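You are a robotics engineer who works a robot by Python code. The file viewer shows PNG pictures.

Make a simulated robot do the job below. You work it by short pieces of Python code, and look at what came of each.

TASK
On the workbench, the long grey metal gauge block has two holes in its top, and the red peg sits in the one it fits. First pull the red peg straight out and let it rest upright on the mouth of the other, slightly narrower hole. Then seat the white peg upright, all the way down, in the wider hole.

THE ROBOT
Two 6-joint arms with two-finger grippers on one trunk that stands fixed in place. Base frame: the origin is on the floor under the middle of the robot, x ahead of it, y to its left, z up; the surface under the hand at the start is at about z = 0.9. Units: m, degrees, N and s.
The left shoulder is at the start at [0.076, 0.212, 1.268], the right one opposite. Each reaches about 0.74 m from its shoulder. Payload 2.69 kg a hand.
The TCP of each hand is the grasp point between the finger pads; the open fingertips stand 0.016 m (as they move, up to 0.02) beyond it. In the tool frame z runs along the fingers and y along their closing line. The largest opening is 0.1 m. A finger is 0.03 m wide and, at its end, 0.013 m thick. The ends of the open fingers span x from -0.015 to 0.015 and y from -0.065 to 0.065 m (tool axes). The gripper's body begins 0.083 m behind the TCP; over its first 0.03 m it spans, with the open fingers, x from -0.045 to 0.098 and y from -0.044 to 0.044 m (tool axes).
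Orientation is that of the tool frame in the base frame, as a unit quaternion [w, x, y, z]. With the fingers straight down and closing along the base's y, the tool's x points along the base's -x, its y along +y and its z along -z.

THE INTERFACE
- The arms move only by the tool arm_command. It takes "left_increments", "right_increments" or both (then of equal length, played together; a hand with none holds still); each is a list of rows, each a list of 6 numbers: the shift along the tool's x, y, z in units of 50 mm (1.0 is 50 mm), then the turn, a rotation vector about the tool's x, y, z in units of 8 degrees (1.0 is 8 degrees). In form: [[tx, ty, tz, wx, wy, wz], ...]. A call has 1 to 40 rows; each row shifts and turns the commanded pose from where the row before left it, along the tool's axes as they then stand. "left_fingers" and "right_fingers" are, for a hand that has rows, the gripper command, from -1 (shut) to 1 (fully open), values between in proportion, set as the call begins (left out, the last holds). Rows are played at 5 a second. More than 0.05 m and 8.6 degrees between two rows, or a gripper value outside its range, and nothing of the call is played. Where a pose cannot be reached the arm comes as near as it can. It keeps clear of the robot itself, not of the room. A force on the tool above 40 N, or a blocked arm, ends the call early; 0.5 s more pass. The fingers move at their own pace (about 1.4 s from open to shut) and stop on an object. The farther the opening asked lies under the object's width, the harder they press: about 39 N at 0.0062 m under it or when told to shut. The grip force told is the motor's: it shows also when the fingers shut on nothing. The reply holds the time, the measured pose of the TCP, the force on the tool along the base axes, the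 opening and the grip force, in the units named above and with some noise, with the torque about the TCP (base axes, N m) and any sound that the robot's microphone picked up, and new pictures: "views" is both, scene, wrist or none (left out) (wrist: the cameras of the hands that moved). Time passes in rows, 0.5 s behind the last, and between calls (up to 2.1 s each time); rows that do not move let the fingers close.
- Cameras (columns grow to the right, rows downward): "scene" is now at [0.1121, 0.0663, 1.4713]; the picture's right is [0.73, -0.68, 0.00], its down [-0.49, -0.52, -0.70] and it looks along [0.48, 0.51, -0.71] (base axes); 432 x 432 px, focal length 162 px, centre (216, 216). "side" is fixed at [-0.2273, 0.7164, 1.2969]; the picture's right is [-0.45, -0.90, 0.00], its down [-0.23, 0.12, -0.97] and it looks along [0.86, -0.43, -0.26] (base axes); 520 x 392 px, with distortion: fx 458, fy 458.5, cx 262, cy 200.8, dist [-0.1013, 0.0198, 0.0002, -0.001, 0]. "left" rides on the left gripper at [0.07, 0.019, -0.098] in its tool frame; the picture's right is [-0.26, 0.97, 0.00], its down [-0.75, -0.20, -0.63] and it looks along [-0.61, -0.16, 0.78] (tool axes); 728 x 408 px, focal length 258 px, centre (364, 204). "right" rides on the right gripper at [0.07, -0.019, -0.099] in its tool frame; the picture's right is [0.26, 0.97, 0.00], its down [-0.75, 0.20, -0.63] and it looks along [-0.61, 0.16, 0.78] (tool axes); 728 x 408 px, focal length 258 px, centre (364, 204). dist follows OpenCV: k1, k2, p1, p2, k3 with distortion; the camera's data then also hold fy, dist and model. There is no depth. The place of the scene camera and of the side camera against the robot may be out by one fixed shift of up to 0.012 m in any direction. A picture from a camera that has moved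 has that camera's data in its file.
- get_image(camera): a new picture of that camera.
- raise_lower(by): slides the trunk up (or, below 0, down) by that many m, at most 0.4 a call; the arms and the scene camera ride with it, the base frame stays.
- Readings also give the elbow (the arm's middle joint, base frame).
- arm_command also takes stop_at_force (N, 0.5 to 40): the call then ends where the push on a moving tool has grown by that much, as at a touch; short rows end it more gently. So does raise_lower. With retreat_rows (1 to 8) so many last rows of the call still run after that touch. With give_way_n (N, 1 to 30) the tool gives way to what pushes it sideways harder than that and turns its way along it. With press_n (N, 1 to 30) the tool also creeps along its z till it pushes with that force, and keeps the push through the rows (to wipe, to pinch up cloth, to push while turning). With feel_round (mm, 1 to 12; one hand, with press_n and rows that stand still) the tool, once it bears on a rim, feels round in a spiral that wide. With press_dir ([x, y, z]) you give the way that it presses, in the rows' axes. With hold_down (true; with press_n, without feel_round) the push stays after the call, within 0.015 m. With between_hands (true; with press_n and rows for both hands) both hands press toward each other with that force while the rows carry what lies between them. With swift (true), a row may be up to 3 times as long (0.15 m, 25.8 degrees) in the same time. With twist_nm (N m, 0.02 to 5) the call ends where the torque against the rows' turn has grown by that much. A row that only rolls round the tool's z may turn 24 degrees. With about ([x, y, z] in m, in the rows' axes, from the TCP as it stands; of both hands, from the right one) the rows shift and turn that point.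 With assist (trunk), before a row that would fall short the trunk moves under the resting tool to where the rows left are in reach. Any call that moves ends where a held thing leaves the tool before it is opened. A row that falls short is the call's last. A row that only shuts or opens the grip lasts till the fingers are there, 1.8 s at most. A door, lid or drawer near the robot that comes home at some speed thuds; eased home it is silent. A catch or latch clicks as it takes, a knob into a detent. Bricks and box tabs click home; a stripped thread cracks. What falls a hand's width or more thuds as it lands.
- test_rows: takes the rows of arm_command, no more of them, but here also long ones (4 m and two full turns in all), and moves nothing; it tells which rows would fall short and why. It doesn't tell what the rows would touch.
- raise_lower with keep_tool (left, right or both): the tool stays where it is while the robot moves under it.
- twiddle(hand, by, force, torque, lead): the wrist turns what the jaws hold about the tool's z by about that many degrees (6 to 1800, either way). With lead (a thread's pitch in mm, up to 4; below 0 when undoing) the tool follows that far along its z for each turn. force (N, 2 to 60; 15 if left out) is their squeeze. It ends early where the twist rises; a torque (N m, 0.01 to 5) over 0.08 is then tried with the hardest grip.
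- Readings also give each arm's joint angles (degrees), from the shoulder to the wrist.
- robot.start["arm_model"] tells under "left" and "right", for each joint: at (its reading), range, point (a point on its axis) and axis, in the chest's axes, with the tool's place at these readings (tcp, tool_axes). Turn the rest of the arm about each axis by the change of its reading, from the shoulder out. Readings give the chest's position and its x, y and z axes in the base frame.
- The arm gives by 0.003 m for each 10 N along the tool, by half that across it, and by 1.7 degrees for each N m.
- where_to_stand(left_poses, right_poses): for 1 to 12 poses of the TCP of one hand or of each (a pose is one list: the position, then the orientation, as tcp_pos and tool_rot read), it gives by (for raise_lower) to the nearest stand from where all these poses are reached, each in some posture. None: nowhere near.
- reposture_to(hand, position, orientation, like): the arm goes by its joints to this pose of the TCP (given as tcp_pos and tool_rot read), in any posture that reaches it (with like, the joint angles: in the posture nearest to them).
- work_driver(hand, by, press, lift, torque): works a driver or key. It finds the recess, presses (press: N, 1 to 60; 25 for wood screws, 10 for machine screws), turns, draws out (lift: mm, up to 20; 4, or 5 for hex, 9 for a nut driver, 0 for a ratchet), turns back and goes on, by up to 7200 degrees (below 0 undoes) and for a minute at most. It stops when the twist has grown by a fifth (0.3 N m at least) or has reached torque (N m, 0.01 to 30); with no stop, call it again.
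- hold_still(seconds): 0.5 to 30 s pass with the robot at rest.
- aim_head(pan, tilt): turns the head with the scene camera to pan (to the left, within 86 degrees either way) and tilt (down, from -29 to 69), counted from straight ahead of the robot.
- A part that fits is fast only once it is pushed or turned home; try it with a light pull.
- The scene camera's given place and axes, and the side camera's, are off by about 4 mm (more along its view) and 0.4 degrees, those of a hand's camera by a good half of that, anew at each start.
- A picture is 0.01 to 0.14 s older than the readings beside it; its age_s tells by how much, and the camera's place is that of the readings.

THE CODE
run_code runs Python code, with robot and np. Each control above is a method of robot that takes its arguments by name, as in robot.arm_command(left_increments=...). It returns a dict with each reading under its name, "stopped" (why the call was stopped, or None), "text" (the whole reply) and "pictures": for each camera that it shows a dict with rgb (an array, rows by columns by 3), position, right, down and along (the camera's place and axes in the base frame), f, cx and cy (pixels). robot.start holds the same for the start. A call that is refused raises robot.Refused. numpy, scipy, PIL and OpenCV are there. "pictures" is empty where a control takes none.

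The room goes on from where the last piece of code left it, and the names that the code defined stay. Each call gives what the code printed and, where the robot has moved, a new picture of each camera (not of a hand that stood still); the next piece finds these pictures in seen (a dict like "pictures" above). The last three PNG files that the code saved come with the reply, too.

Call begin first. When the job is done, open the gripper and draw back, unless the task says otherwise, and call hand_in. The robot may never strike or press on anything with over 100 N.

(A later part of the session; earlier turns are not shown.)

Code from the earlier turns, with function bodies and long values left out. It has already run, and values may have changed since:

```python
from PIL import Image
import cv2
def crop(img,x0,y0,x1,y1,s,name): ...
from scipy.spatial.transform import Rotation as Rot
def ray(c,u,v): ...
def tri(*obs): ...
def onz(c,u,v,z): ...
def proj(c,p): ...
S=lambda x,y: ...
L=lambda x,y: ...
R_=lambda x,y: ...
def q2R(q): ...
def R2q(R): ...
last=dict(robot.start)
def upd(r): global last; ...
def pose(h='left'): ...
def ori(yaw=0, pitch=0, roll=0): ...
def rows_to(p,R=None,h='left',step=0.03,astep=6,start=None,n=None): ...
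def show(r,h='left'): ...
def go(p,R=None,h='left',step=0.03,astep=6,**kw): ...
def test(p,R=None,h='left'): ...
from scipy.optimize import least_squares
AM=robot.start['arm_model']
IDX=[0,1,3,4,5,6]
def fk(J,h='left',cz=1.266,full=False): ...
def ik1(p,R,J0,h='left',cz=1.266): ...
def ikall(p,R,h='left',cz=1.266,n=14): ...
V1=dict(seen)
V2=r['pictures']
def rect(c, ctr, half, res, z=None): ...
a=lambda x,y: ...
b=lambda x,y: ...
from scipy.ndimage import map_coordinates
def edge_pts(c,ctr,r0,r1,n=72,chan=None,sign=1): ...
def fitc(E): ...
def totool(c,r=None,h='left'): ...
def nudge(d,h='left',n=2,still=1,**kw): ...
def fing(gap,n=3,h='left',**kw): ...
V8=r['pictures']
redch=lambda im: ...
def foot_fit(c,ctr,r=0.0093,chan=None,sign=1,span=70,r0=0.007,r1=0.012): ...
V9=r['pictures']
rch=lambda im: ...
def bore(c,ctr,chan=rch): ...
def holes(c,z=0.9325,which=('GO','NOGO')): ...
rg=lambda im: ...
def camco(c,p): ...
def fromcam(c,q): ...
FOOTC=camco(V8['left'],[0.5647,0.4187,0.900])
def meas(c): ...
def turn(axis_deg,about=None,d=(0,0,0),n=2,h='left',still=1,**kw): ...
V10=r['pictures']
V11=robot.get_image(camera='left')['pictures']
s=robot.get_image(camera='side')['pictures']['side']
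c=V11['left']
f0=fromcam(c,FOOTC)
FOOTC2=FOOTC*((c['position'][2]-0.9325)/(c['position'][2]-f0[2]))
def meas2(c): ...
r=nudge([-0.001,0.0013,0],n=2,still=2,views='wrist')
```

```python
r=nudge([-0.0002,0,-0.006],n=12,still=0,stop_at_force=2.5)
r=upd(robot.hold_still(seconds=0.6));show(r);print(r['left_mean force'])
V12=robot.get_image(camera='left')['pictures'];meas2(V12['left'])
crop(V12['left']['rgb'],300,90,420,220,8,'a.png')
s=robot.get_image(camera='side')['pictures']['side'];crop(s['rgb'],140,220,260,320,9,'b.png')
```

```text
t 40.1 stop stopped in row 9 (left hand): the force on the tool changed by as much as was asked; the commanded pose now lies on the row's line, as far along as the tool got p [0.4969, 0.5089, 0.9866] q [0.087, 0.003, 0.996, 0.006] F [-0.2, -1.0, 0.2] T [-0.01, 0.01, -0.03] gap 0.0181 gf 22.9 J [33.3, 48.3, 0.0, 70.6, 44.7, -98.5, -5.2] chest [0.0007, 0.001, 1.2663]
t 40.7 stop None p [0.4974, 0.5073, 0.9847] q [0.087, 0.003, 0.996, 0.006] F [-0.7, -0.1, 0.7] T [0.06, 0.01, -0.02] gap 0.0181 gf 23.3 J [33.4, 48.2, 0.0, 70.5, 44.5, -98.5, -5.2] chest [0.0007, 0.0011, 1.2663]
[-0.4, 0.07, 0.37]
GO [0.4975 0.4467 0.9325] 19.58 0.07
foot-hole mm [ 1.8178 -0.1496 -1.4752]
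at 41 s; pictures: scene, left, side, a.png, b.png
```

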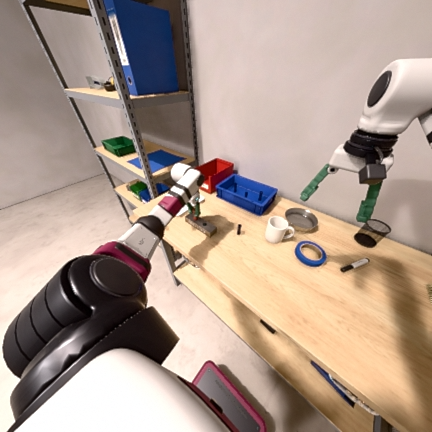

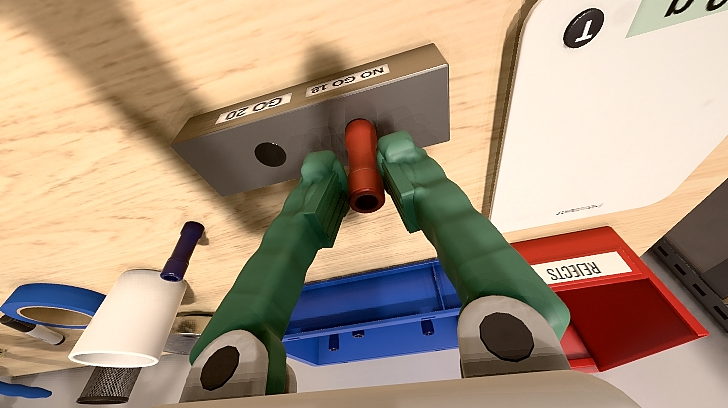

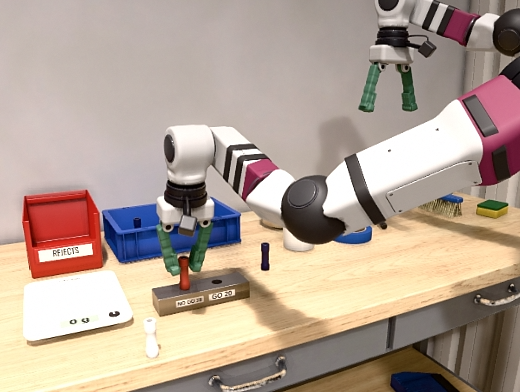

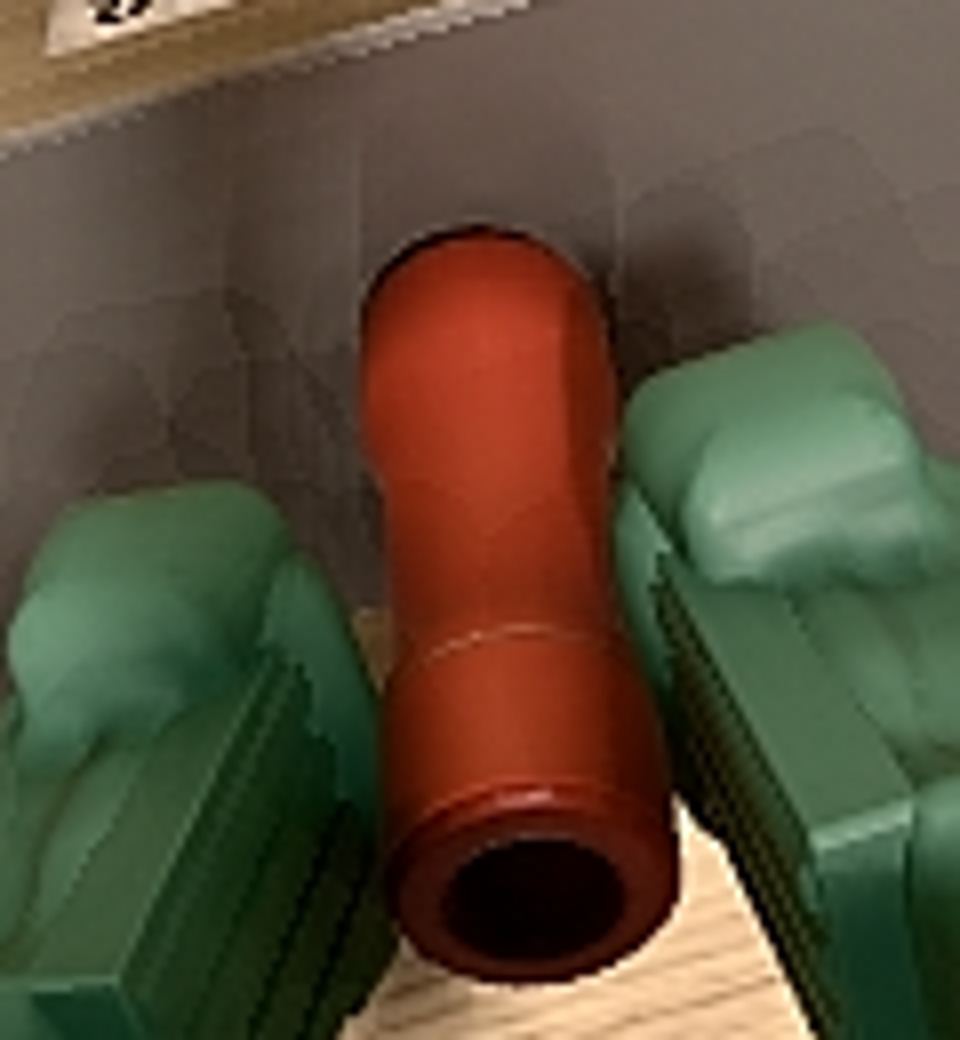

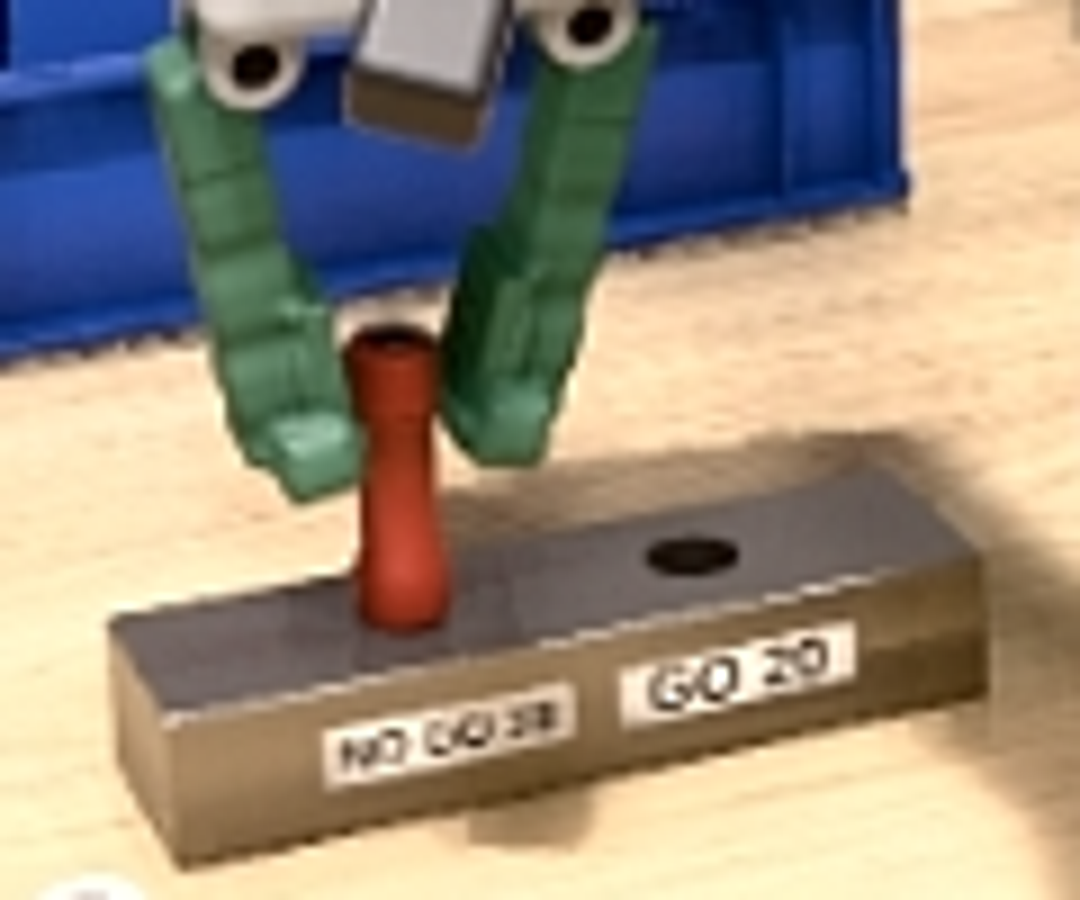

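```python
r=fing(0.022,n=3)
r=fing(0.036,n=4,views='wrist');V13=r['pictures']
crop(V13['left']['rgb'],300,90,420,220,8,'a.png')
s=robot.get_image(camera='side')['pictures']['side'];crop(s['rgb'],140,220,260,320,9,'b.png')
```

```text
t 41.8 stop None p [0.4977, 0.5074, 0.9845] q [0.087, 0.003, 0.996, 0.006] F [-0.2, -0.6, -0.4] T [0.02, 0.0, -0.01] gap 0.0221 gf 0.1 J [33.5, 48.1, 0.0, 70.4, 44.5, -98.5, -5.3] chest [0.0008, 0.0011, 1.2663]
t 43.2 stop None p [0.4981, 0.5063, 0.9859] q [0.087, 0.003, 0.996, 0.006] F [0.0, -1.0, -0.4] T [-0.05, -0.01, -0.01] gap 0.0363 gf 0.1 J [33.5, 48.1, 0.0, 70.2, 44.5, -98.4, -5.3] chest [0.0008, 0.0012, 1.2663]
at 43 s; pictures: scene, left, side, a.png, b.png
```

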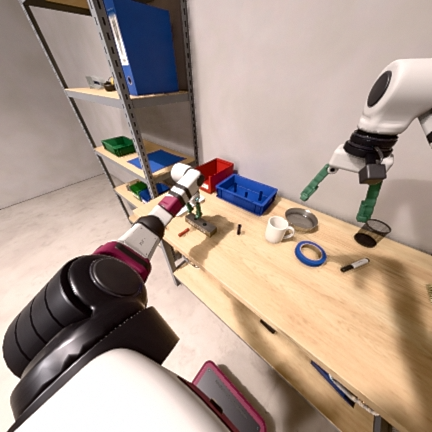

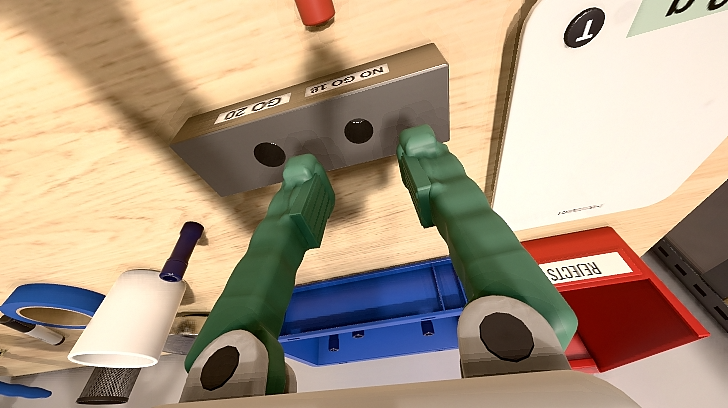

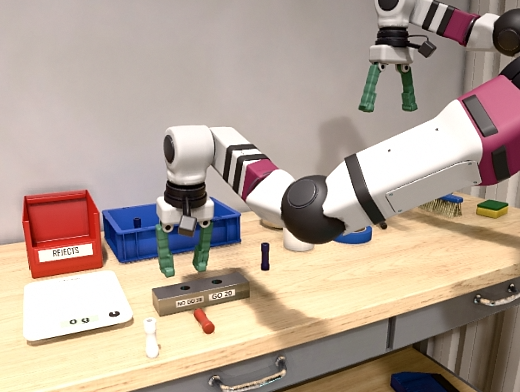

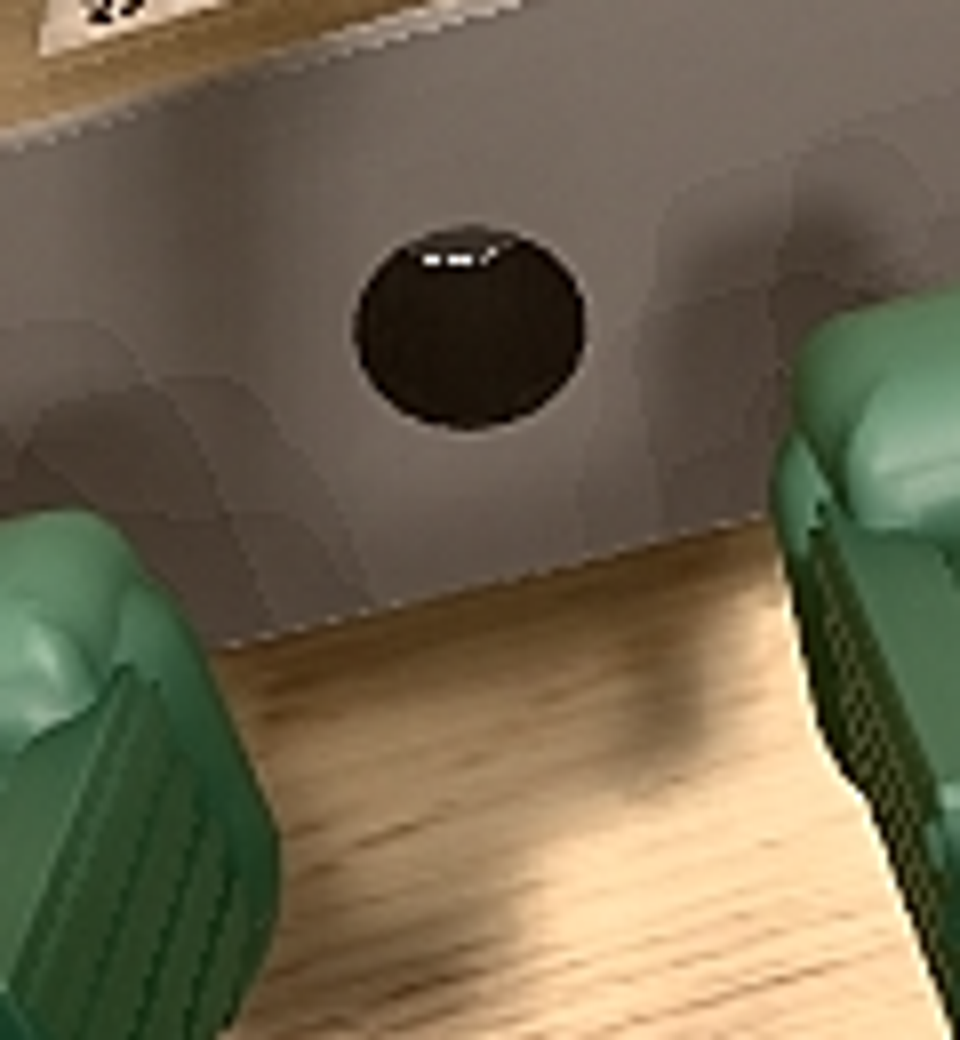

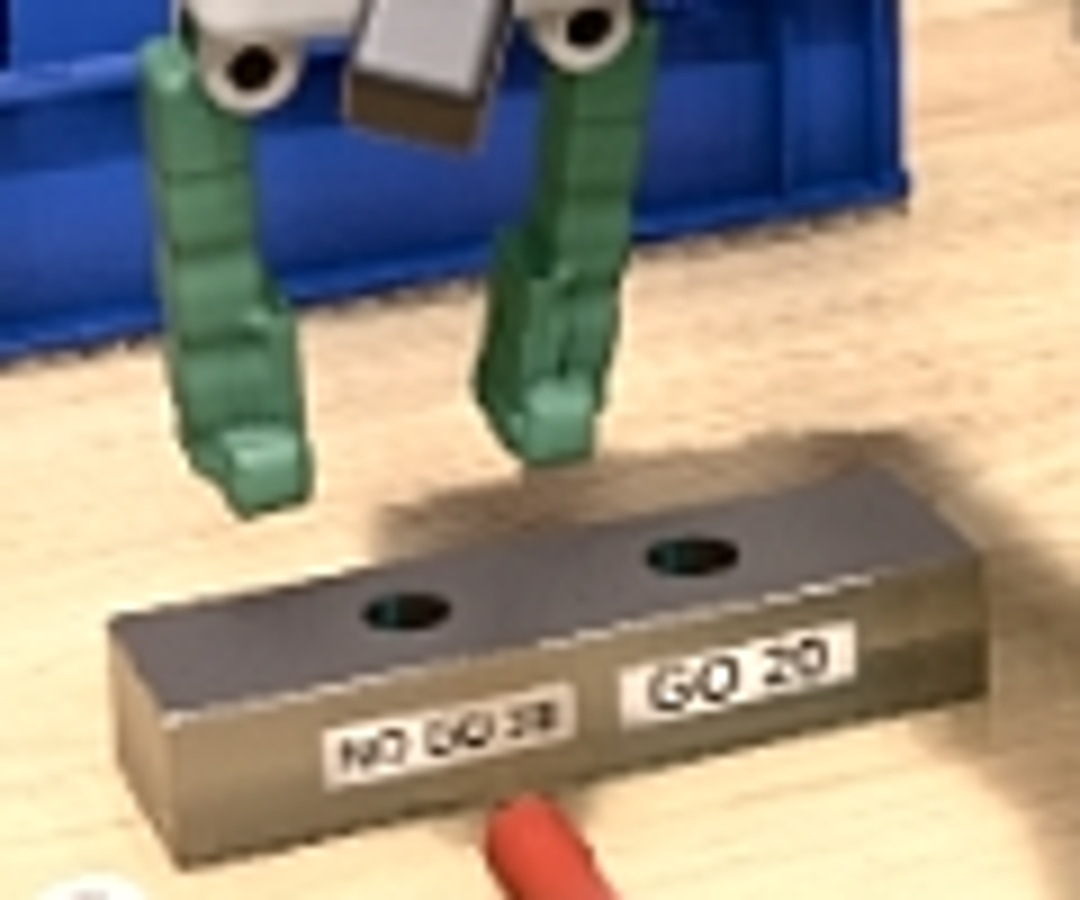

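```python
print(r['text'])
s0=seen['side']
p,R=pose()
r=go(p+[0,0,0.04],step=0.015)
test([0.45,0.50,1.01],ori(0,3))
r=go([0.45,0.50,1.01],ori(0,3),step=0.015)
r=upd(robot.arm_command(left_increments=[[0]*6]*2,views='wrist'));show(r)
V14=r['pictures']
s=robot.get_image(camera='side')['pictures']['side'];crop(s['rgb'],130,260,260,370,8,'b.png')
crop(V14['left']['rgb'],280,30,460,210,6,'a.png')
```

```text
time_s: 43.2
left_tcp_pos: [0.4981, 0.5063, 0.9859]
left_tool_rot: [0.087, 0.003, 0.996, 0.006]
left_wrist_force: [0.0, -1.0, -0.4]
left_mean force: [0.03, -0.03, 0.04]
left_torque: [-0.05, -0.01, -0.01]
left_finger_gap: 0.0363
left_finger_force: 0.1
left_joint angles: [33.5, 48.1, 0.0, 70.2, 44.5, -98.4, -5.3]
left_elbow: [0.2413, 0.4083, 1.1301]
right_tcp_pos: [0.5255, 0.0454, 1.2432]
right_tool_rot: [0.001, 0.0, 1.0, 0.0]
right_wrist_force: [0.3, 0.2, -0.4]
right_mean force: [0.07, 0.16, 0.03]
right_torque: [0.03, -0.02, -0.01]
right_finger_gap: 0.0997
right_finger_force: 0.0
right_joint angles: [110.2, 1.5, 0.0, 8.9, -156.2, 111.8, -154.8]
right_elbow: [0.338, -0.0943, 1.3837]
left joints allow a turn about the tool's z of: [160.0, -170.0]
trunk travel left (down, up): [-0.825, 0.115]
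chest position: [0.0008, 0.0012, 1.2663]
chest axes: [[1.0, 0.0, -0.0002], [0.0, 1.0, -0.0002], [0.0002, 0.0002, 1.0]]
head pan, tilt: [40.1, 42.1]
t 44.2 stop None p [0.4979, 0.509, 1.0253] q [0.087, 0.003, 0.996, 0.006] F [-0.1, 0.2, 0.3] T [0.01, 0.0, 0.03] gap 0.0363 gf 0.1 J [35.6, 51.5, 0.0, 73.8, 47.8, -103.6, -2.9] chest [0.0008, 0.0011, 1.2663]
every row is in reach
t 45.5 stop None p [0.4496, 0.5003, 1.014] q [0.026, -0.002, 1.0, -0.001] F [0.0, -0.6, -0.9] T [-0.03, -0.01, -0.02] gap 0.0363 gf 0.1 J [27.9, 54.4, 0.0, 83.9, 54.0, -110.0, 3.5] chest [0.0005, 0.0012, 1.2663]
t 45.9 stop None p [0.4499, 0.5001, 1.0139] q [0.026, -0.002, 1.0, -0.001] F [0.4, 0.0, -0.8] T [0.0, 0.01, 0.02] gap 0.0363 gf 0.0 J [28.0, 54.3, 0.0, 83.8, 54.0, -110.1, 3.5] chest [0.0007, 0.0012, 1.2663]
at 46 s; pictures: scene, left, side, b.png, a.png
```

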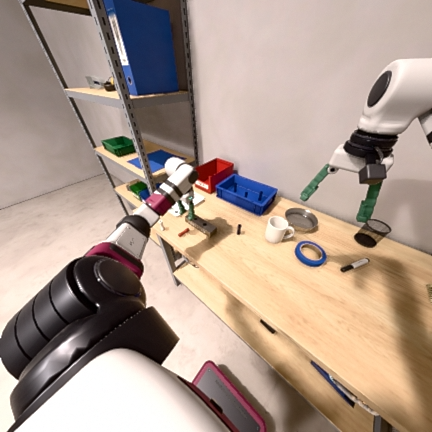

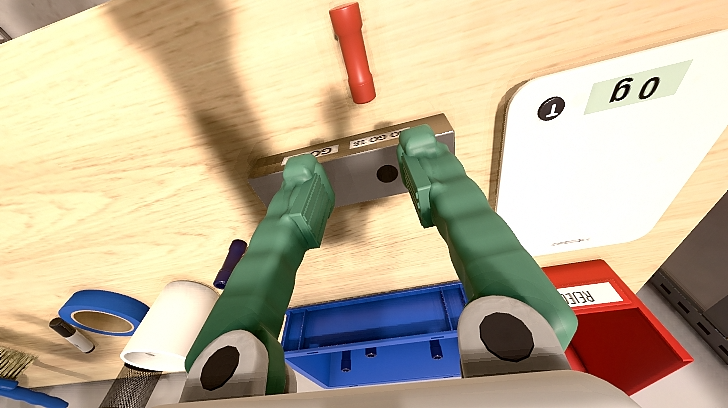

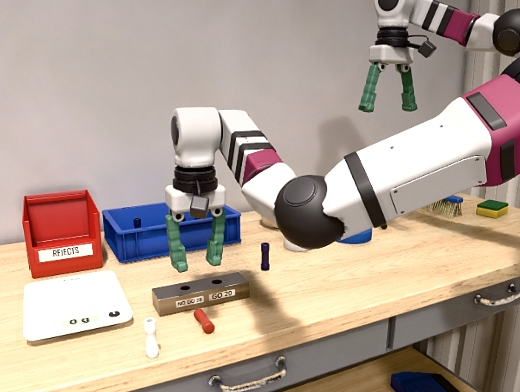

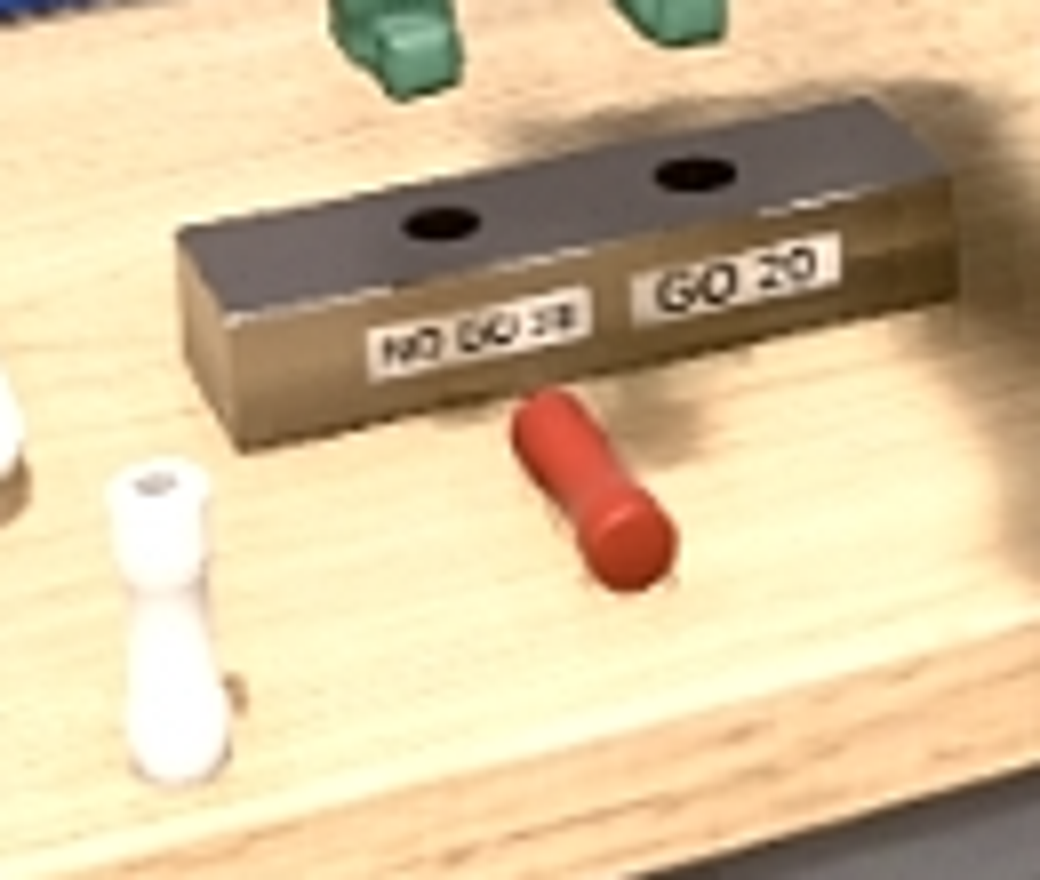

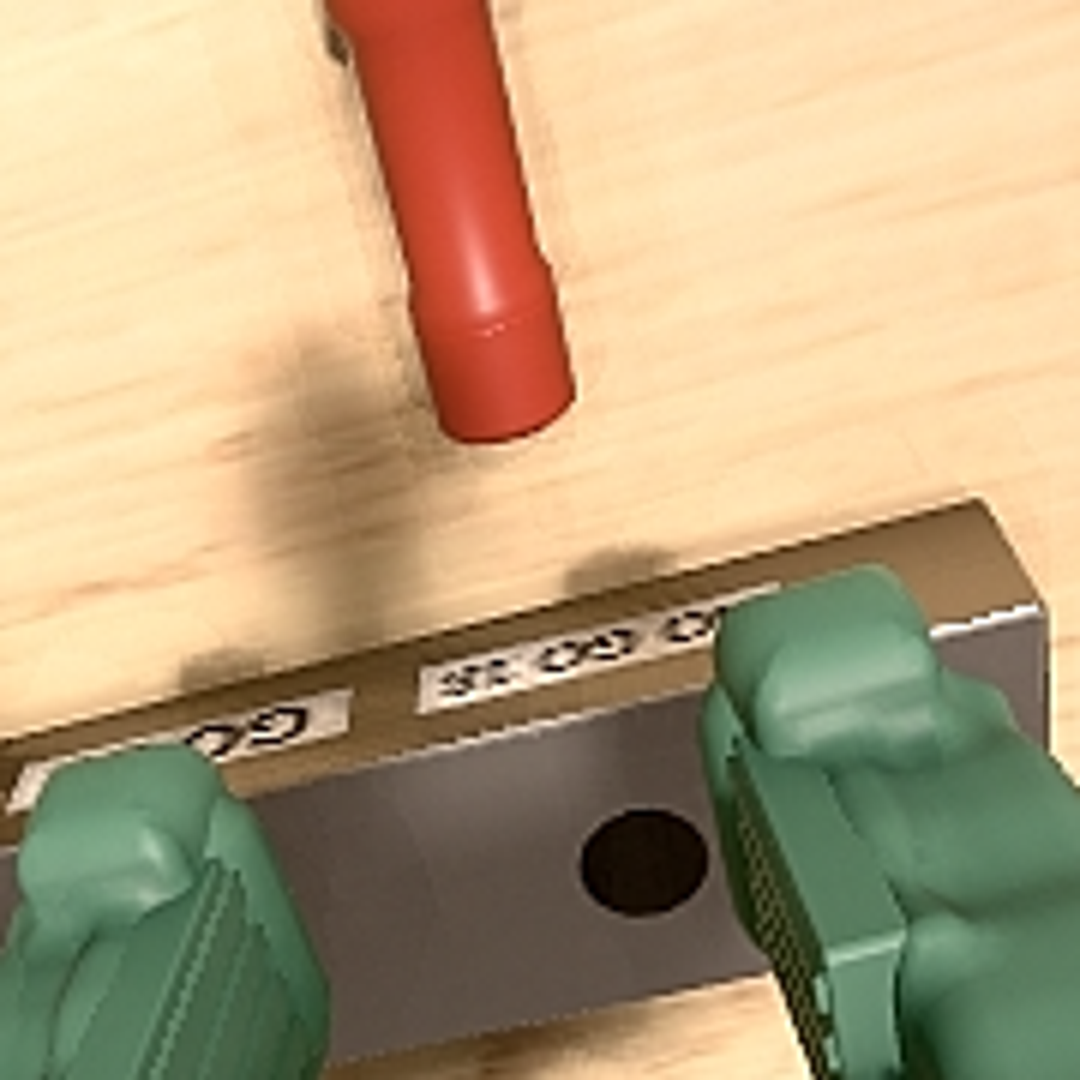

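```python
test([0.425,0.49,0.965],ori(0,-3))
r=go([0.425,0.49,0.965],ori(0,-3),step=0.012,stop_at_force=5)
r=upd(robot.arm_command(left_increments=[[0]*6]*2,views='wrist'));show(r)
V15=r['pictures'];c=V15['left']
crop(c['rgb'],300,10,440,190,6,'a.png')
im=rect(c,[0.41,0.50,0.909],0.05,0.0001);Image.fromarray(im).save('b.png');print(c['position'])
```

```text
every row is in reach
t 48.6 stop None p [0.424, 0.4863, 0.9641] q [-0.026, -0.002, 1.0, 0.001] F [0.8, 0.0, -0.5] T [0.02, -0.03, -0.02] gap 0.0363 gf 0.0 J [23.9, 48.8, 0.0, 83.6, 48.4, -111.5, 2.5] chest [0.0009, 0.0012, 1.2663]
t 49.0 stop None p [0.4239, 0.4863, 0.964] q [-0.026, -0.002, 1.0, 0.001] F [0.0, 0.6, -0.1] T [0.02, 0.0, 0.0] gap 0.0363 gf 0.0 J [23.9, 48.8, 0.0, 83.6, 48.4, -111.5, 2.5] chest [0.0008, 0.0012, 1.2663]
[0.3582 0.5046 1.065 ]
at 49 s; pictures: scene, left, side, a.png, b.png
```

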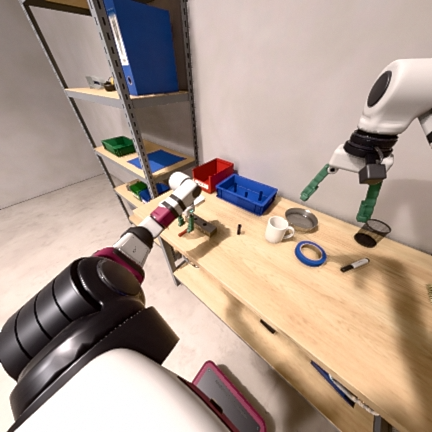

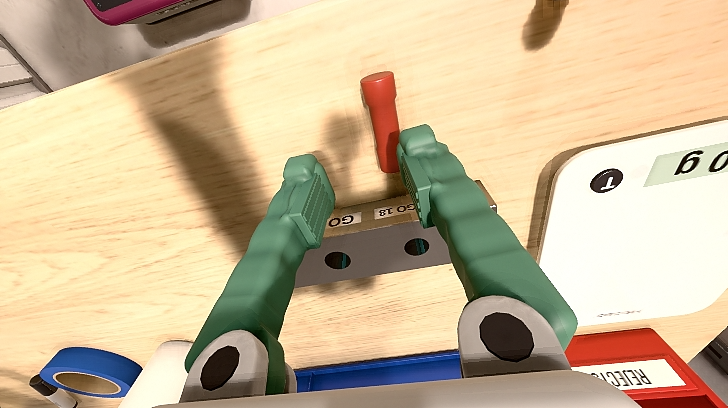

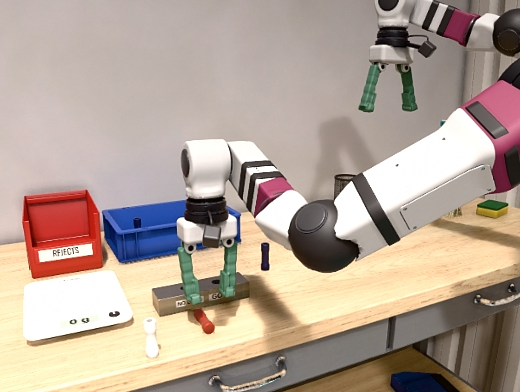

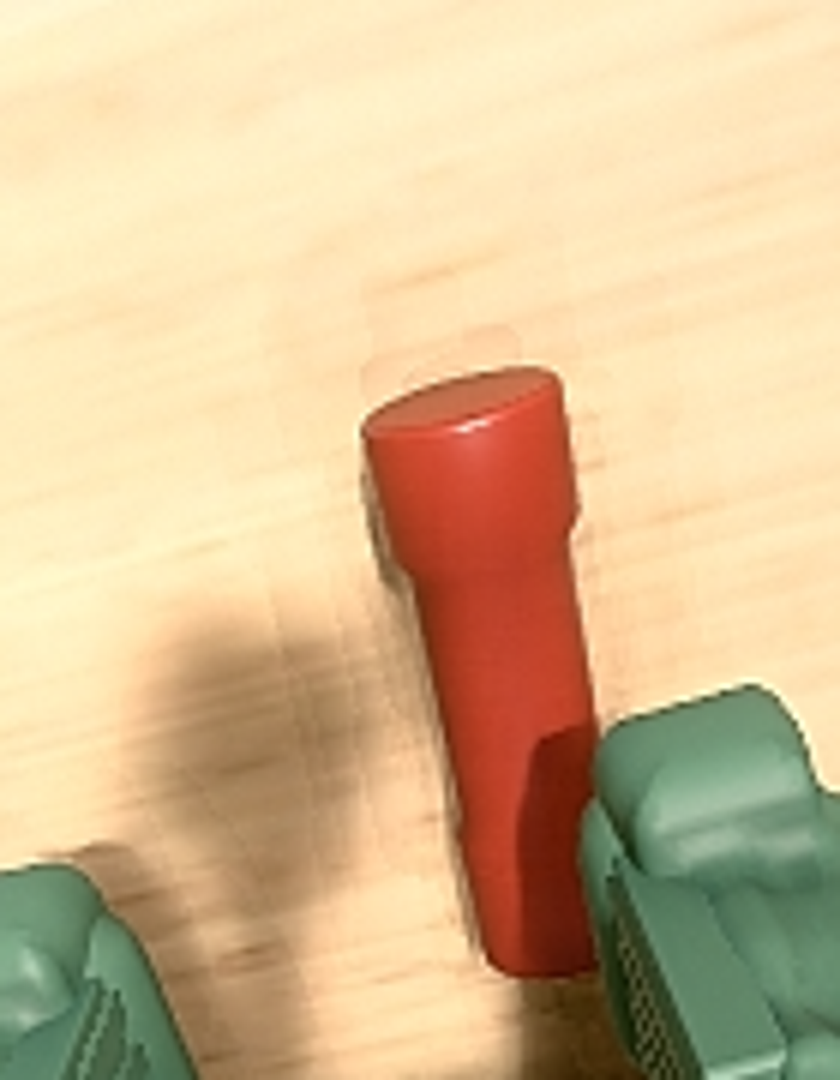

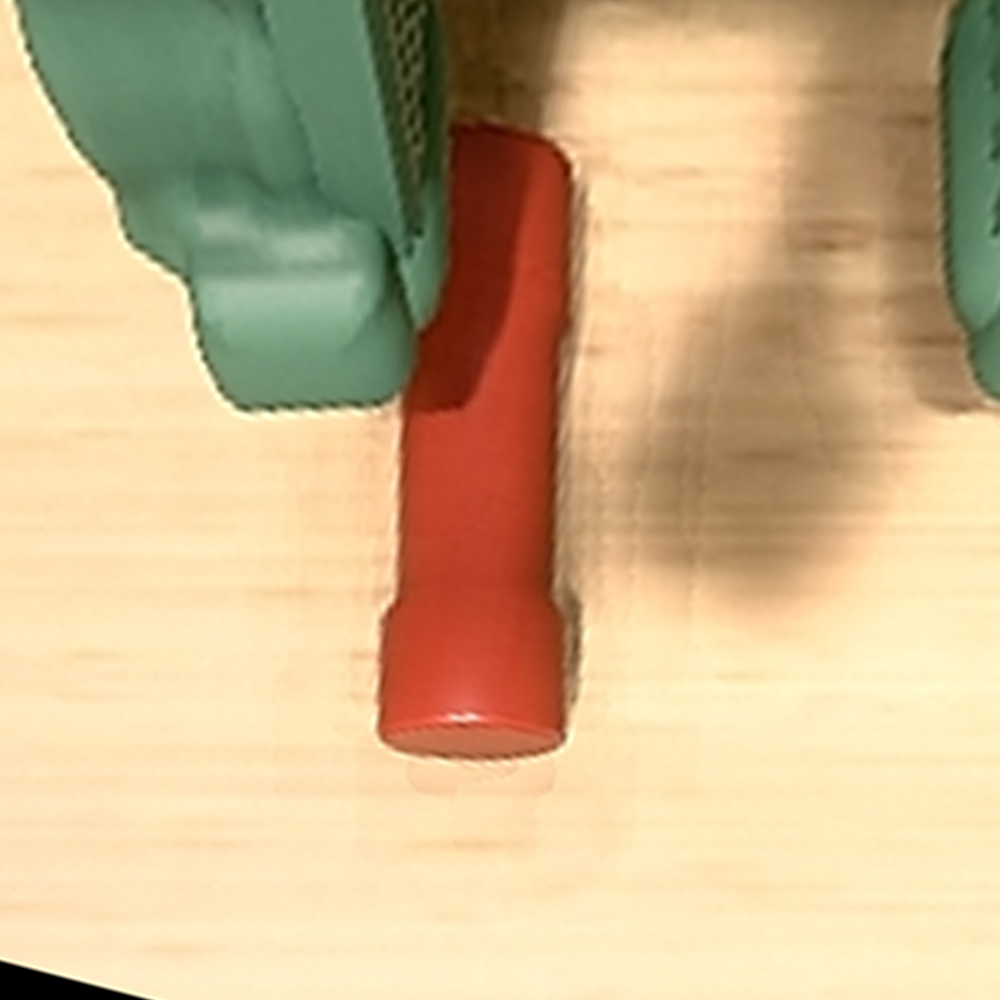

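```python
ZT=0.9325
def projN(c,Q):
    q=np.asarray(Q)-np.array(c['position']);z=q@c['along'];return np.stack([c['cx']+c['f']*(q@c['right'])/z,c['cy']+c['f']*(q@c['down'])/z],-1)
def movecam(c,x):
    d=dict(c);Rr=Rot.from_rotvec(x[3:6]);piv=np.array([0.4974,0.49,ZT])
    d['position']=piv+Rr.apply(np.array(c['position'])-piv)+x[:3]
    for k in ['right','down','along']: d[k]=Rr.apply(c[k])
    return d
BM=dict(go=np.array([0.4974,0.448]),ng=np.array([0.4974,0.508]),rg=0.00987,rn=0.00887,x0=0.4725,x1=0.5215,y0=0.394,y1=0.562)
def bfeat():
    F=[]
    for nm,ct_,r_ in (('go',BM['go'],BM['rg']),('ng',BM['ng'],BM['rn'])):
        for t in np.linspace(0,2*np.pi,48,endpoint=False):
            n=np.array([np.cos(t),np.sin(t),0]);F.append((nm,np.r_[ct_,ZT]+r_*n,n,1))
    for y in np.linspace(BM['y0']+0.005,BM['y1']-0.005,50):
        F.append(('x1',np.array([BM['x1'],y,ZT]),np.array([1.,0,0]),1))
    for x in np.linspace(BM['x0']+0.005,BM['x1']-0.005,16):
        F.append(('y0',np.array([x,BM['y0'],ZT]),np.array([0,-1.,0]),1));F.append(('y1',np.array([x,BM['y1'],ZT]),np.array([0,1.,0]),1))
    return F
def occl(c):
    im=np.asarray(c['rgb']).astype(float)
    m=((im[...,1]>im[...,0]+12)&(im[...,1]>35))|(im[...,0]>1.9*im[...,1]+15)|(im.min(2)>225)&False
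    m=cv2.morphologyEx(m.astype(np.uint8),cv2.MORPH_OPEN,np.ones((5,5),np.uint8))
    return cv2.dilate(m,np.ones((9,9),np.uint8))>0
def pnp(c0,skip=(),verbose=True,rot_sig=0.004,extra_mask=None):
    g=np.asarray(c0['rgb']).astype(float).mean(2);oc=occl(c0);x=np.zeros(6)
    if extra_mask is not None: oc=oc|extra_mask
    for W in (0.004,0.002,0.001):
        c=movecam(c0,x);obs=[];ss=np.arange(-W,W,0.00005)
        for nm,Q,n,sg in bfeat():
            if nm in skip: continue
            uv=projN(c,Q+ss[:,None]*n)
            if uv.min()<2 or uv[:,0].max()>725 or uv[:,1].max()>405: continue
            if oc[uv[:,1].astype(int),uv[:,0].astype(int)].any(): continue
            s=map_coordinates(g,[uv[:,1]-0.5,uv[:,0]-0.5],order=1);d=sg*np.gradient(cv2.GaussianBlur(s[None],(0,0),6,borderType=cv2.BORDER_REPLICATE)[0]);k=d.argmax()
            if d[k]<0.6 or k in (0,len(ss)-1): continue
            obs.append((nm,Q,n,uv[k]))
        Qs=np.array([o[1] for o in obs]);ns=np.array([o[2] for o in obs]);UV=np.array([o[3] for o in obs])
        def res(x):
            c=movecam(c0,x);D=np.array(c['along'])+((UV[:,0]-c['cx'])/c['f'])[:,None]*c['right']+((UV[:,1]-c['cy'])/c['f'])[:,None]*c['down']
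            Pp=c['position']+D*((ZT-c['position'][2])/D[:,2])[:,None]
            return ((Pp-Qs)*ns).sum(1)
        s=least_squares(lambda x:np.r_[res(x)/0.0001,x[3:]/rot_sig*3],x,loss='soft_l1',x_scale=0.001);x=s.x
    rr=res(x);nms=np.array([o[0] for o in obs])
    if verbose: print('dx mm',x[:3]*1000,'deg',np.degrees(x[3:]),{n:(int((nms==n).sum()),round(float(np.median(rr[nms==n]))*1000,2)) for n in dict.fromkeys(nms.tolist())},'mad',round(np.median(np.abs(rr))*1000,3))
    return movecam(c0,x)
for nm,V in [('V1',V1),('V2',V2),('V9',V9),('V13',V13)]:
    print(nm,end=' ');pnp(V['left'])
```

```text
V1 dx mm [ 0.4645  0.3626 -1.1556] deg [-0.0966 -0.3268  0.0786] {'go': (29, -0.11), 'ng': (48, -0.05), 'x1': (20, -0.1), 'y0': (13, 0.05), 'y1': (16, 0.18)} mad 0.167
V2 dx mm [ 0.4137 -0.0537 -1.8212] deg [-0.215   0.5463  0.0765] {'go': (48, -0.05), 'ng': (48, -0.08), 'x1': (47, 0.07), 'y0': (16, 0.01), 'y1': (13, 0.07)} mad 0.093
V9 dx mm [ 0.5057  1.6189 -1.1197] deg [-0.599  -0.167  -0.3273] {'go': (48, -0.02), 'ng': (48, -0.03), 'x1': (27, -0.02), 'y0': (4, 0.03), 'y1': (16, 0.15)} mad 0.095
V13 dx mm [-1.3853  0.2967 -0.2884] deg [-0.2697 -0.2479 -0.1726] {'go': (38, -0.05), 'ng': (48, -0.08), 'x1': (4, -0.18), 'y0': (16, 0.07), 'y1': (16, 0.08)} mad 0.097
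at 49 s; pictures: none, as the robot has not moved
```

```python
BM.update(rg=0.00982,rn=0.00881,y1=0.5621,y0=0.3939)
redness=lambda im:im[...,0]-0.5*(im[...,1]+im[...,2])
ims=[]
for nm,V in [('V10',V10),('V11',V11),('V12',V12),('V13',V13)]:
    print(nm,end=' ');c=pnp(V['left'],skip=('ng',) if nm!='V13' else ())
    f0=fromcam(c,FOOTC);print('   cam',c['position'],'foot',(f0-[0.4974,0.508,ZT])*1000)
    if nm!='V13':
        f_=foot_fit(c,[f0[0],f0[1],ZT+0.0005+(0.005 if nm=='V10' else 0)],r=0.00935,chan=redness,sign=-1,span=80);print('   fit',(f_[0]-[0.4974,0.508,ZT])*1000,f_[2]*1000)
    im=rect(c,[0.4974,0.508,ZT],0.016,0.00006).copy();n=im.shape[0]
    cv2.circle(im,(n//2,n//2),int(0.0089/0.00006),(0,255,255),1);ims.append(im)
Image.fromarray(np.vstack([np.hstack(ims[:2]),np.hstack(ims[2:])])).save('a.png')
```

```text
V10 dx mm [-1.0277  0.1006 -1.0714] deg [-0.3092 -0.3485 -0.1321] {'go': (48, 0.03), 'x1': (12, -0.1), 'y0': (8, -0.08), 'y1': (16, 0.03)} mad 0.076
   cam [0.4086 0.5266 1.0741] foot [0.6019 0.2003 5.2155]
   fit [0.2487 0.3234 5.5   ] 0.10434872707914232
V11 dx mm [-0.6097 -0.4869 -1.5031] deg [-0.3958 -0.2913 -0.1093] {'go': (48, 0.03), 'x1': (9, -0.21), 'y0': (10, -0.1), 'y1': (16, 0.04)} mad 0.077
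   cam [0.4098 0.5249 1.0695] foot [ 1.3906 -1.6487  0.4107]
   fit [ 1.2548 -1.3894  0.5   ] 0.10074725196189578
V12 dx mm [-0.167   1.4167  0.0281] deg [-0.319  -0.0299 -0.1532] {'go': (48, 0.01), 'x1': (8, -0.11), 'y0': (16, -0.04), 'y1': (16, 0.02)} mad 0.076
   cam [0.4101 0.5266 1.0699] foot [1.2383 0.2103 0.4782]
   fit [1.1789 0.1738 0.5   ] 0.09878329472205391
V13 dx mm [-1.4063  0.3527 -0.2284] deg [-0.3154 -0.1053 -0.188 ] {'go': (38, -0.02), 'ng': (48, -0.0), 'x1': (5, -0.21), 'y0': (16, 0.02), 'y1': (16, 0.03)} mad 0.084
   cam [0.4104 0.5274 1.069 ] foot [ 1.7096  0.5137 -0.2324]
at 49 s; pictures: a.png
```

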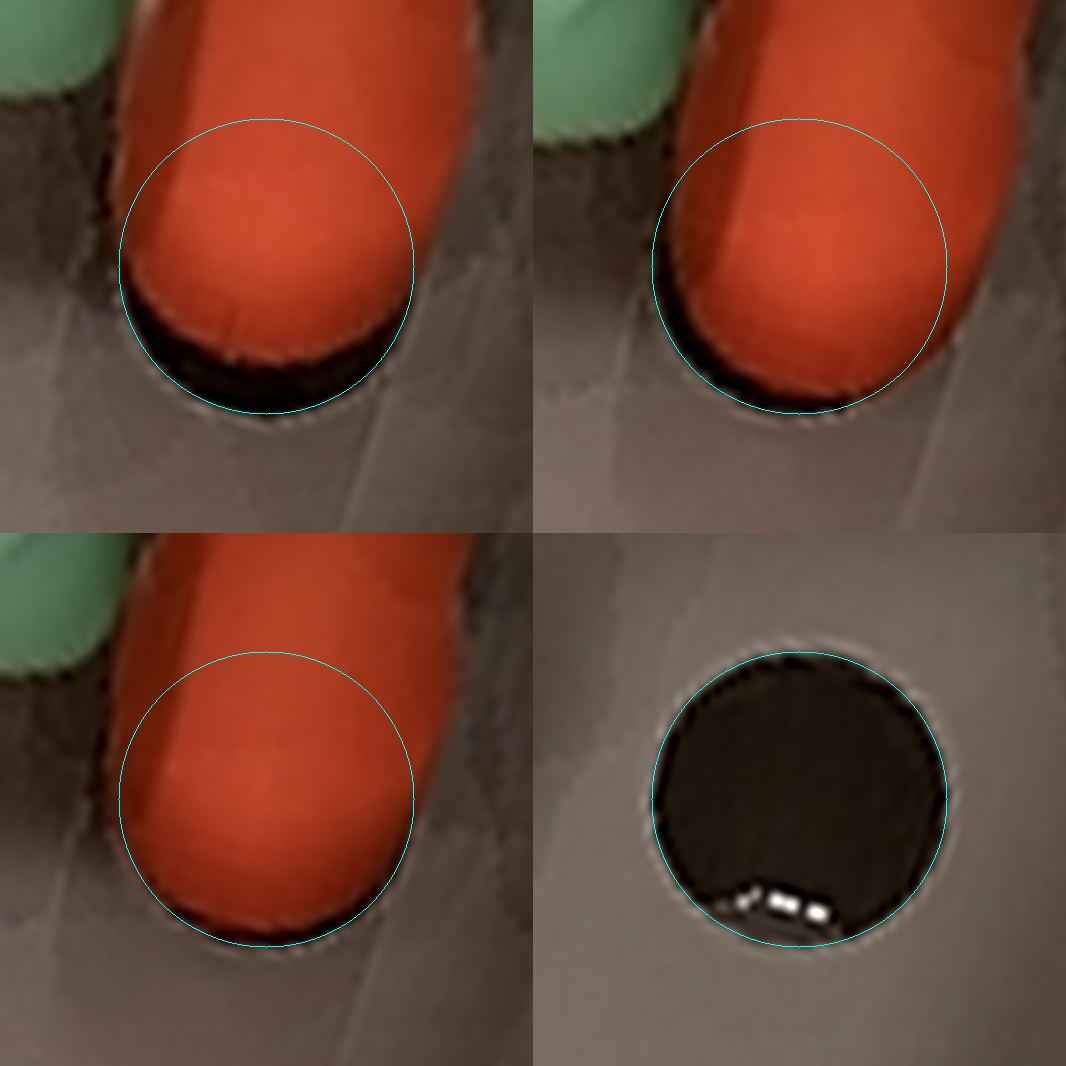

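```python
def chain(poses,cz=1.266,J=None,n=5):
    J=np.array(last['left_joint angles']) if J is None else J;worst=0;rg=np.array(AM['left']['range'])[IDX];out=[]
    for (p0,R0),(p1,R1) in zip(poses[:-1],poses[1:]):
        rv=(R0.inv()*R1).as_rotvec();mm=999;ez=9
        for s in np.linspace(0,1,n+1)[1:]:
            J,e=ik1(np.array(p0)+(np.array(p1)-np.array(p0))*s,R0*Rot.from_rotvec(rv*s),J,cz=cz);worst=max(worst,e)
            mm=min(mm,np.min(J[IDX]-rg[:,0]),np.min(rg[:,1]-J[IDX]));ez=min(ez,fk(J,cz=cz,full=True)[2][3][2])
        out.append((J.round(0).astype(int).tolist(),round(mm),round(worst,4),round(ez,2)))
    return out
for cz in (1.266,1.33):
  for psi in (90,120):
    W=np.array([0.42,0.28,0.92])
    ps=[([0.424,0.486,0.964],ori(0,0)),([0.416,0.502,0.922],ori(0,0)),([0.416,0.5,0.98],ori(0,0)),(W+[0,0,0.05],ori(psi,0)),(W,ori(psi,0)),(W+[0,0,0.04],ori(psi,0)),(W+[0,0,0.04],ori(psi,-45)),(W,ori(psi,-45)),(W+[0,0,0.08],ori(psi,-45)),(W+[0,0,0.08],ori(psi-45,0)),(W+[0,0,0.08],ori(20,45)),(W+[0,0,0.03],ori(20,45))]
    print(cz,psi)
    for o in chain(ps,cz): print('  ',o)
```

```text
1.266 90
   ([19, 48, 0, 81, 47, -102, -1], 7, np.float64(0.0), np.float64(1.1))
   ([20, 55, 0, 89, 56, -109, 5], 6, np.float64(0.0), np.float64(1.1))
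   ([14, 31, 0, 120, 48, -115, 118], 0, np.float64(0.0568), np.float64(1.03))
   ([17, 10, 0, 106, 11, -115, 98], 0, np.float64(0.0568), np.float64(1.0))
   ([15, 26, 0, 117, 41, -115, 113], 0, np.float64(0.0568), np.float64(1.0))
   ([16, 45, 0, 98, 91, -97, 112], 0, np.float64(0.0568), np.float64(1.04))
   ([15, 39, 0, 91, 86, -97, 105], 18, np.float64(0.0568), np.float64(1.06))
   ([17, 50, 0, 102, 98, -96, 118], 18, np.float64(0.0568), np.float64(1.07))
   ([16, 41, 0, 125, 62, -115, 83], 0, np.float64(0.0594), np.float64(1.06))
   ([5, -13, 0, 133, -25, -92, 6], 0, np.float64(0.0594), np.float64(0.99))
   ([-3, -14, 0, 126, -23, -78, 9], 9, np.float64(0.0594), np.float64(0.99))
1.266 120
   ([19, 48, 0, 81, 47, -102, -1], 7, np.float64(0.0), np.float64(1.1))
   ([20, 55, 0, 89, 56, -109, 5], 6, np.float64(0.0), np.float64(1.1))
   ([14, 31, 0, 120, 48, -115, 148], 0, np.float64(0.0568), np.float64(1.03))
   ([17, 10, 0, 105, 11, -115, 128], 0, np.float64(0.0568), np.float64(1.0))
   ([15, 26, 0, 117, 41, -115, 143], 0, np.float64(0.0568), np.float64(1.0))
   ([1, 47, 0, 117, 78, -73, 142], 0, np.float64(0.0568), np.float64(1.03))
   ([0, 41, 0, 111, 74, -74, 134], 28, np.float64(0.0568), np.float64(1.05))
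   ([2, 55, 0, 122, 84, -70, 148], 22, np.float64(0.0568), np.float64(1.06))
   ([16, 41, 0, 125, 62, -115, 113], 0, np.float64(0.0594), np.float64(1.06))
   ([5, -13, 0, 133, -25, -92, 6], 0, np.float64(0.0645), np.float64(0.99))
   ([-3, -14, 0, 126, -23, -78, 9], 9, np.float64(0.0645), np.float64(0.99))
1.33 90
   ([20, 41, 0, 68, 39, -92, -8], 16, np.float64(0.0), np.float64(1.14))
   ([19, 47, 0, 80, 46, -101, -2], 14, np.float64(0.0), np.float64(1.14))
   ([17, 9, 0, 103, 10, -115, 97], 0, np.float64(0.023), np.float64(1.07))
   ([17, 7, 0, 95, 8, -111, 96], 0, np.float64(0.023), np.float64(1.07))
   ([17, 8, 0, 102, 9, -115, 97], 0, np.float64(0.023), np.float64(1.07))
   ([15, 37, 0, 87, 82, -97, 101], 0, np.float64(0.023), np.float64(1.08))
   ([17, 33, 0, 77, 77, -95, 92], 19, np.float64(0.023), np.float64(1.11))
   ([15, 41, 0, 94, 88, -97, 108], 18, np.float64(0.023), np.float64(1.11))
   ([16, 12, 0, 109, 15, -115, 55], 0, np.float64(0.0428), np.float64(1.07))
   ([-4, -14, 0, 123, -23, -74, 9], 0, np.float64(0.0428), np.float64(1.05))
   ([-8, -13, 0, 114, -23, -62, 14], 10, np.float64(0.0428), np.float64(1.05))
1.33 120
   ([20, 41, 0, 68, 39, -92, -8], 16, np.float64(0.0), np.float64(1.14))
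   ([19, 47, 0, 80, 46, -101, -2], 14, np.float64(0.0), np.float64(1.14))
   ([17, 9, 0, 103, 10, -115, 127], 0, np.float64(0.023), np.float64(1.07))
   ([17, 7, 0, 95, 8, -111, 126], 0, np.float64(0.023), np.float64(1.07))
   ([17, 8, 0, 102, 9, -115, 127], 0, np.float64(0.023), np.float64(1.07))
   ([0, 37, 0, 107, 72, -74, 130], 0, np.float64(0.023), np.float64(1.07))
   ([1, 32, 0, 99, 70, -73, 122], 38, np.float64(0.023), np.float64(1.09))
   ([0, 43, 0, 114, 76, -74, 137], 30, np.float64(0.023), np.float64(1.09))
   ([16, 12, 0, 109, 15, -115, 85], 0, np.float64(0.0428), np.float64(1.07))
   ([-4, -14, 0, 123, -23, -74, 9], 0, np.float64(0.0428), np.float64(1.05))
   ([-8, -13, 0, 114, -23, -62, 14], 10, np.float64(0.0428), np.float64(1.05))
at 49 s; pictures: none, as the robot has not moved
```

```python
for cz,W,psi in ((1.37,np.array([0.44,0.28,0.92]),90),(1.37,np.array([0.44,0.28,0.92]),105)):
    W2=np.array([0.44,0.32,0.95])
    ps=[([0.424,0.486,0.964],ori(0,0)),([0.416,0.502,0.922],ori(0,0)),([0.416,0.5,0.97],ori(0,0)),(W+[0,0,0.04],ori(psi,0)),(W,ori(psi,0)),(W+[0,0,0.04],ori(psi,0)),(W+[0,0,0.04],ori(psi,-45)),(W,ori(psi,-45)),(W+[0,0,0.07],ori(psi,-45)),(W2+[0,0,0.03],ori(60,0)),(W2+[0,0,0.03],ori(20,45)),(W2,ori(20,45)),(W2+[0,0,0.05],ori(20,45)),(W2+[0,0,0.05],ori(0,10)),(W2,ori(0,10)),([0.497,0.508,0.99],ori(0,10))]
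    print(cz,psi)
    for o in chain(ps,cz): print('  ',o)
```

```text
1.37 90
   ([23, 37, 0, 56, 36, -84, -13], 23, np.float64(0.0), np.float64(1.17))
   ([20, 42, 0, 71, 40, -94, -7], 21, np.float64(0.0), np.float64(1.17))
   ([21, 8, 0, 89, 9, -109, 96], 6, np.float64(0.0), np.float64(1.11))
   ([20, 7, 0, 81, 8, -100, 95], 8, np.float64(0.0), np.float64(1.11))
   ([21, 8, 0, 89, 9, -109, 96], 6, np.float64(0.0), np.float64(1.11))
   ([22, 32, 0, 70, 76, -95, 90], 7, np.float64(0.0), np.float64(1.12))
   ([25, 28, 0, 55, 72, -91, 79], 20, np.float64(0.0), np.float64(1.15))
   ([20, 34, 0, 78, 79, -97, 96], 18, np.float64(0.0), np.float64(1.15))
   ([21, 16, 0, 92, 17, -112, 67], 3, np.float64(0.0), np.float64(1.12))
   ([-5, -1, 0, 108, -16, -61, 20], 8, np.float64(0.0), np.float64(1.08))
   ([-5, -1, 0, 101, -17, -54, 23], 22, np.float64(0.0), np.float64(1.08))
   ([-4, -1, 0, 113, -15, -66, 19], 22, np.float64(0.0), np.float64(1.08))
   ([15, 17, 0, 104, 17, -108, 9], 7, np.float64(0.0), np.float64(1.08))
   ([13, 14, 0, 95, 14, -98, 5], 9, np.float64(0.0), np.float64(1.1))
   ([33, 40, 0, 52, 38, -82, -14], 19, np.float64(0.0), np.float64(1.12))
1.37 105
   ([23, 37, 0, 56, 36, -84, -13], 23, np.float64(0.0), np.float64(1.17))
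   ([20, 42, 0, 71, 40, -94, -7], 21, np.float64(0.0), np.float64(1.17))
   ([21, 8, 0, 89, 9, -109, 111], 6, np.float64(0.0), np.float64(1.11))
   ([20, 7, 0, 81, 8, -100, 110], 8, np.float64(0.0), np.float64(1.11))
   ([21, 8, 0, 89, 9, -109, 111], 6, np.float64(0.0), np.float64(1.11))
   ([12, 33, 0, 84, 76, -84, 105], 8, np.float64(0.0), np.float64(1.11))
   ([15, 29, 0, 72, 74, -81, 97], 31, np.float64(0.0), np.float64(1.14))
   ([12, 36, 0, 90, 78, -85, 111], 30, np.float64(0.0), np.float64(1.14))
   ([21, 16, 0, 92, 17, -112, 67], 3, np.float64(0.0), np.float64(1.12))
   ([-5, -1, 0, 108, -16, -61, 20], 8, np.float64(0.0), np.float64(1.08))
   ([-5, -1, 0, 101, -17, -54, 23], 22, np.float64(0.0), np.float64(1.08))
   ([-4, -1, 0, 113, -15, -66, 19], 22, np.float64(0.0), np.float64(1.08))
   ([15, 17, 0, 104, 17, -108, 9], 7, np.float64(0.0), np.float64(1.08))
   ([13, 14, 0, 95, 14, -98, 5], 9, np.float64(0.0), np.float64(1.1))
   ([33, 40, 0, 52, 38, -82, -14], 19, np.float64(0.0), np.float64(1.12))
at 49 s; pictures: none, as the robot has not moved
```

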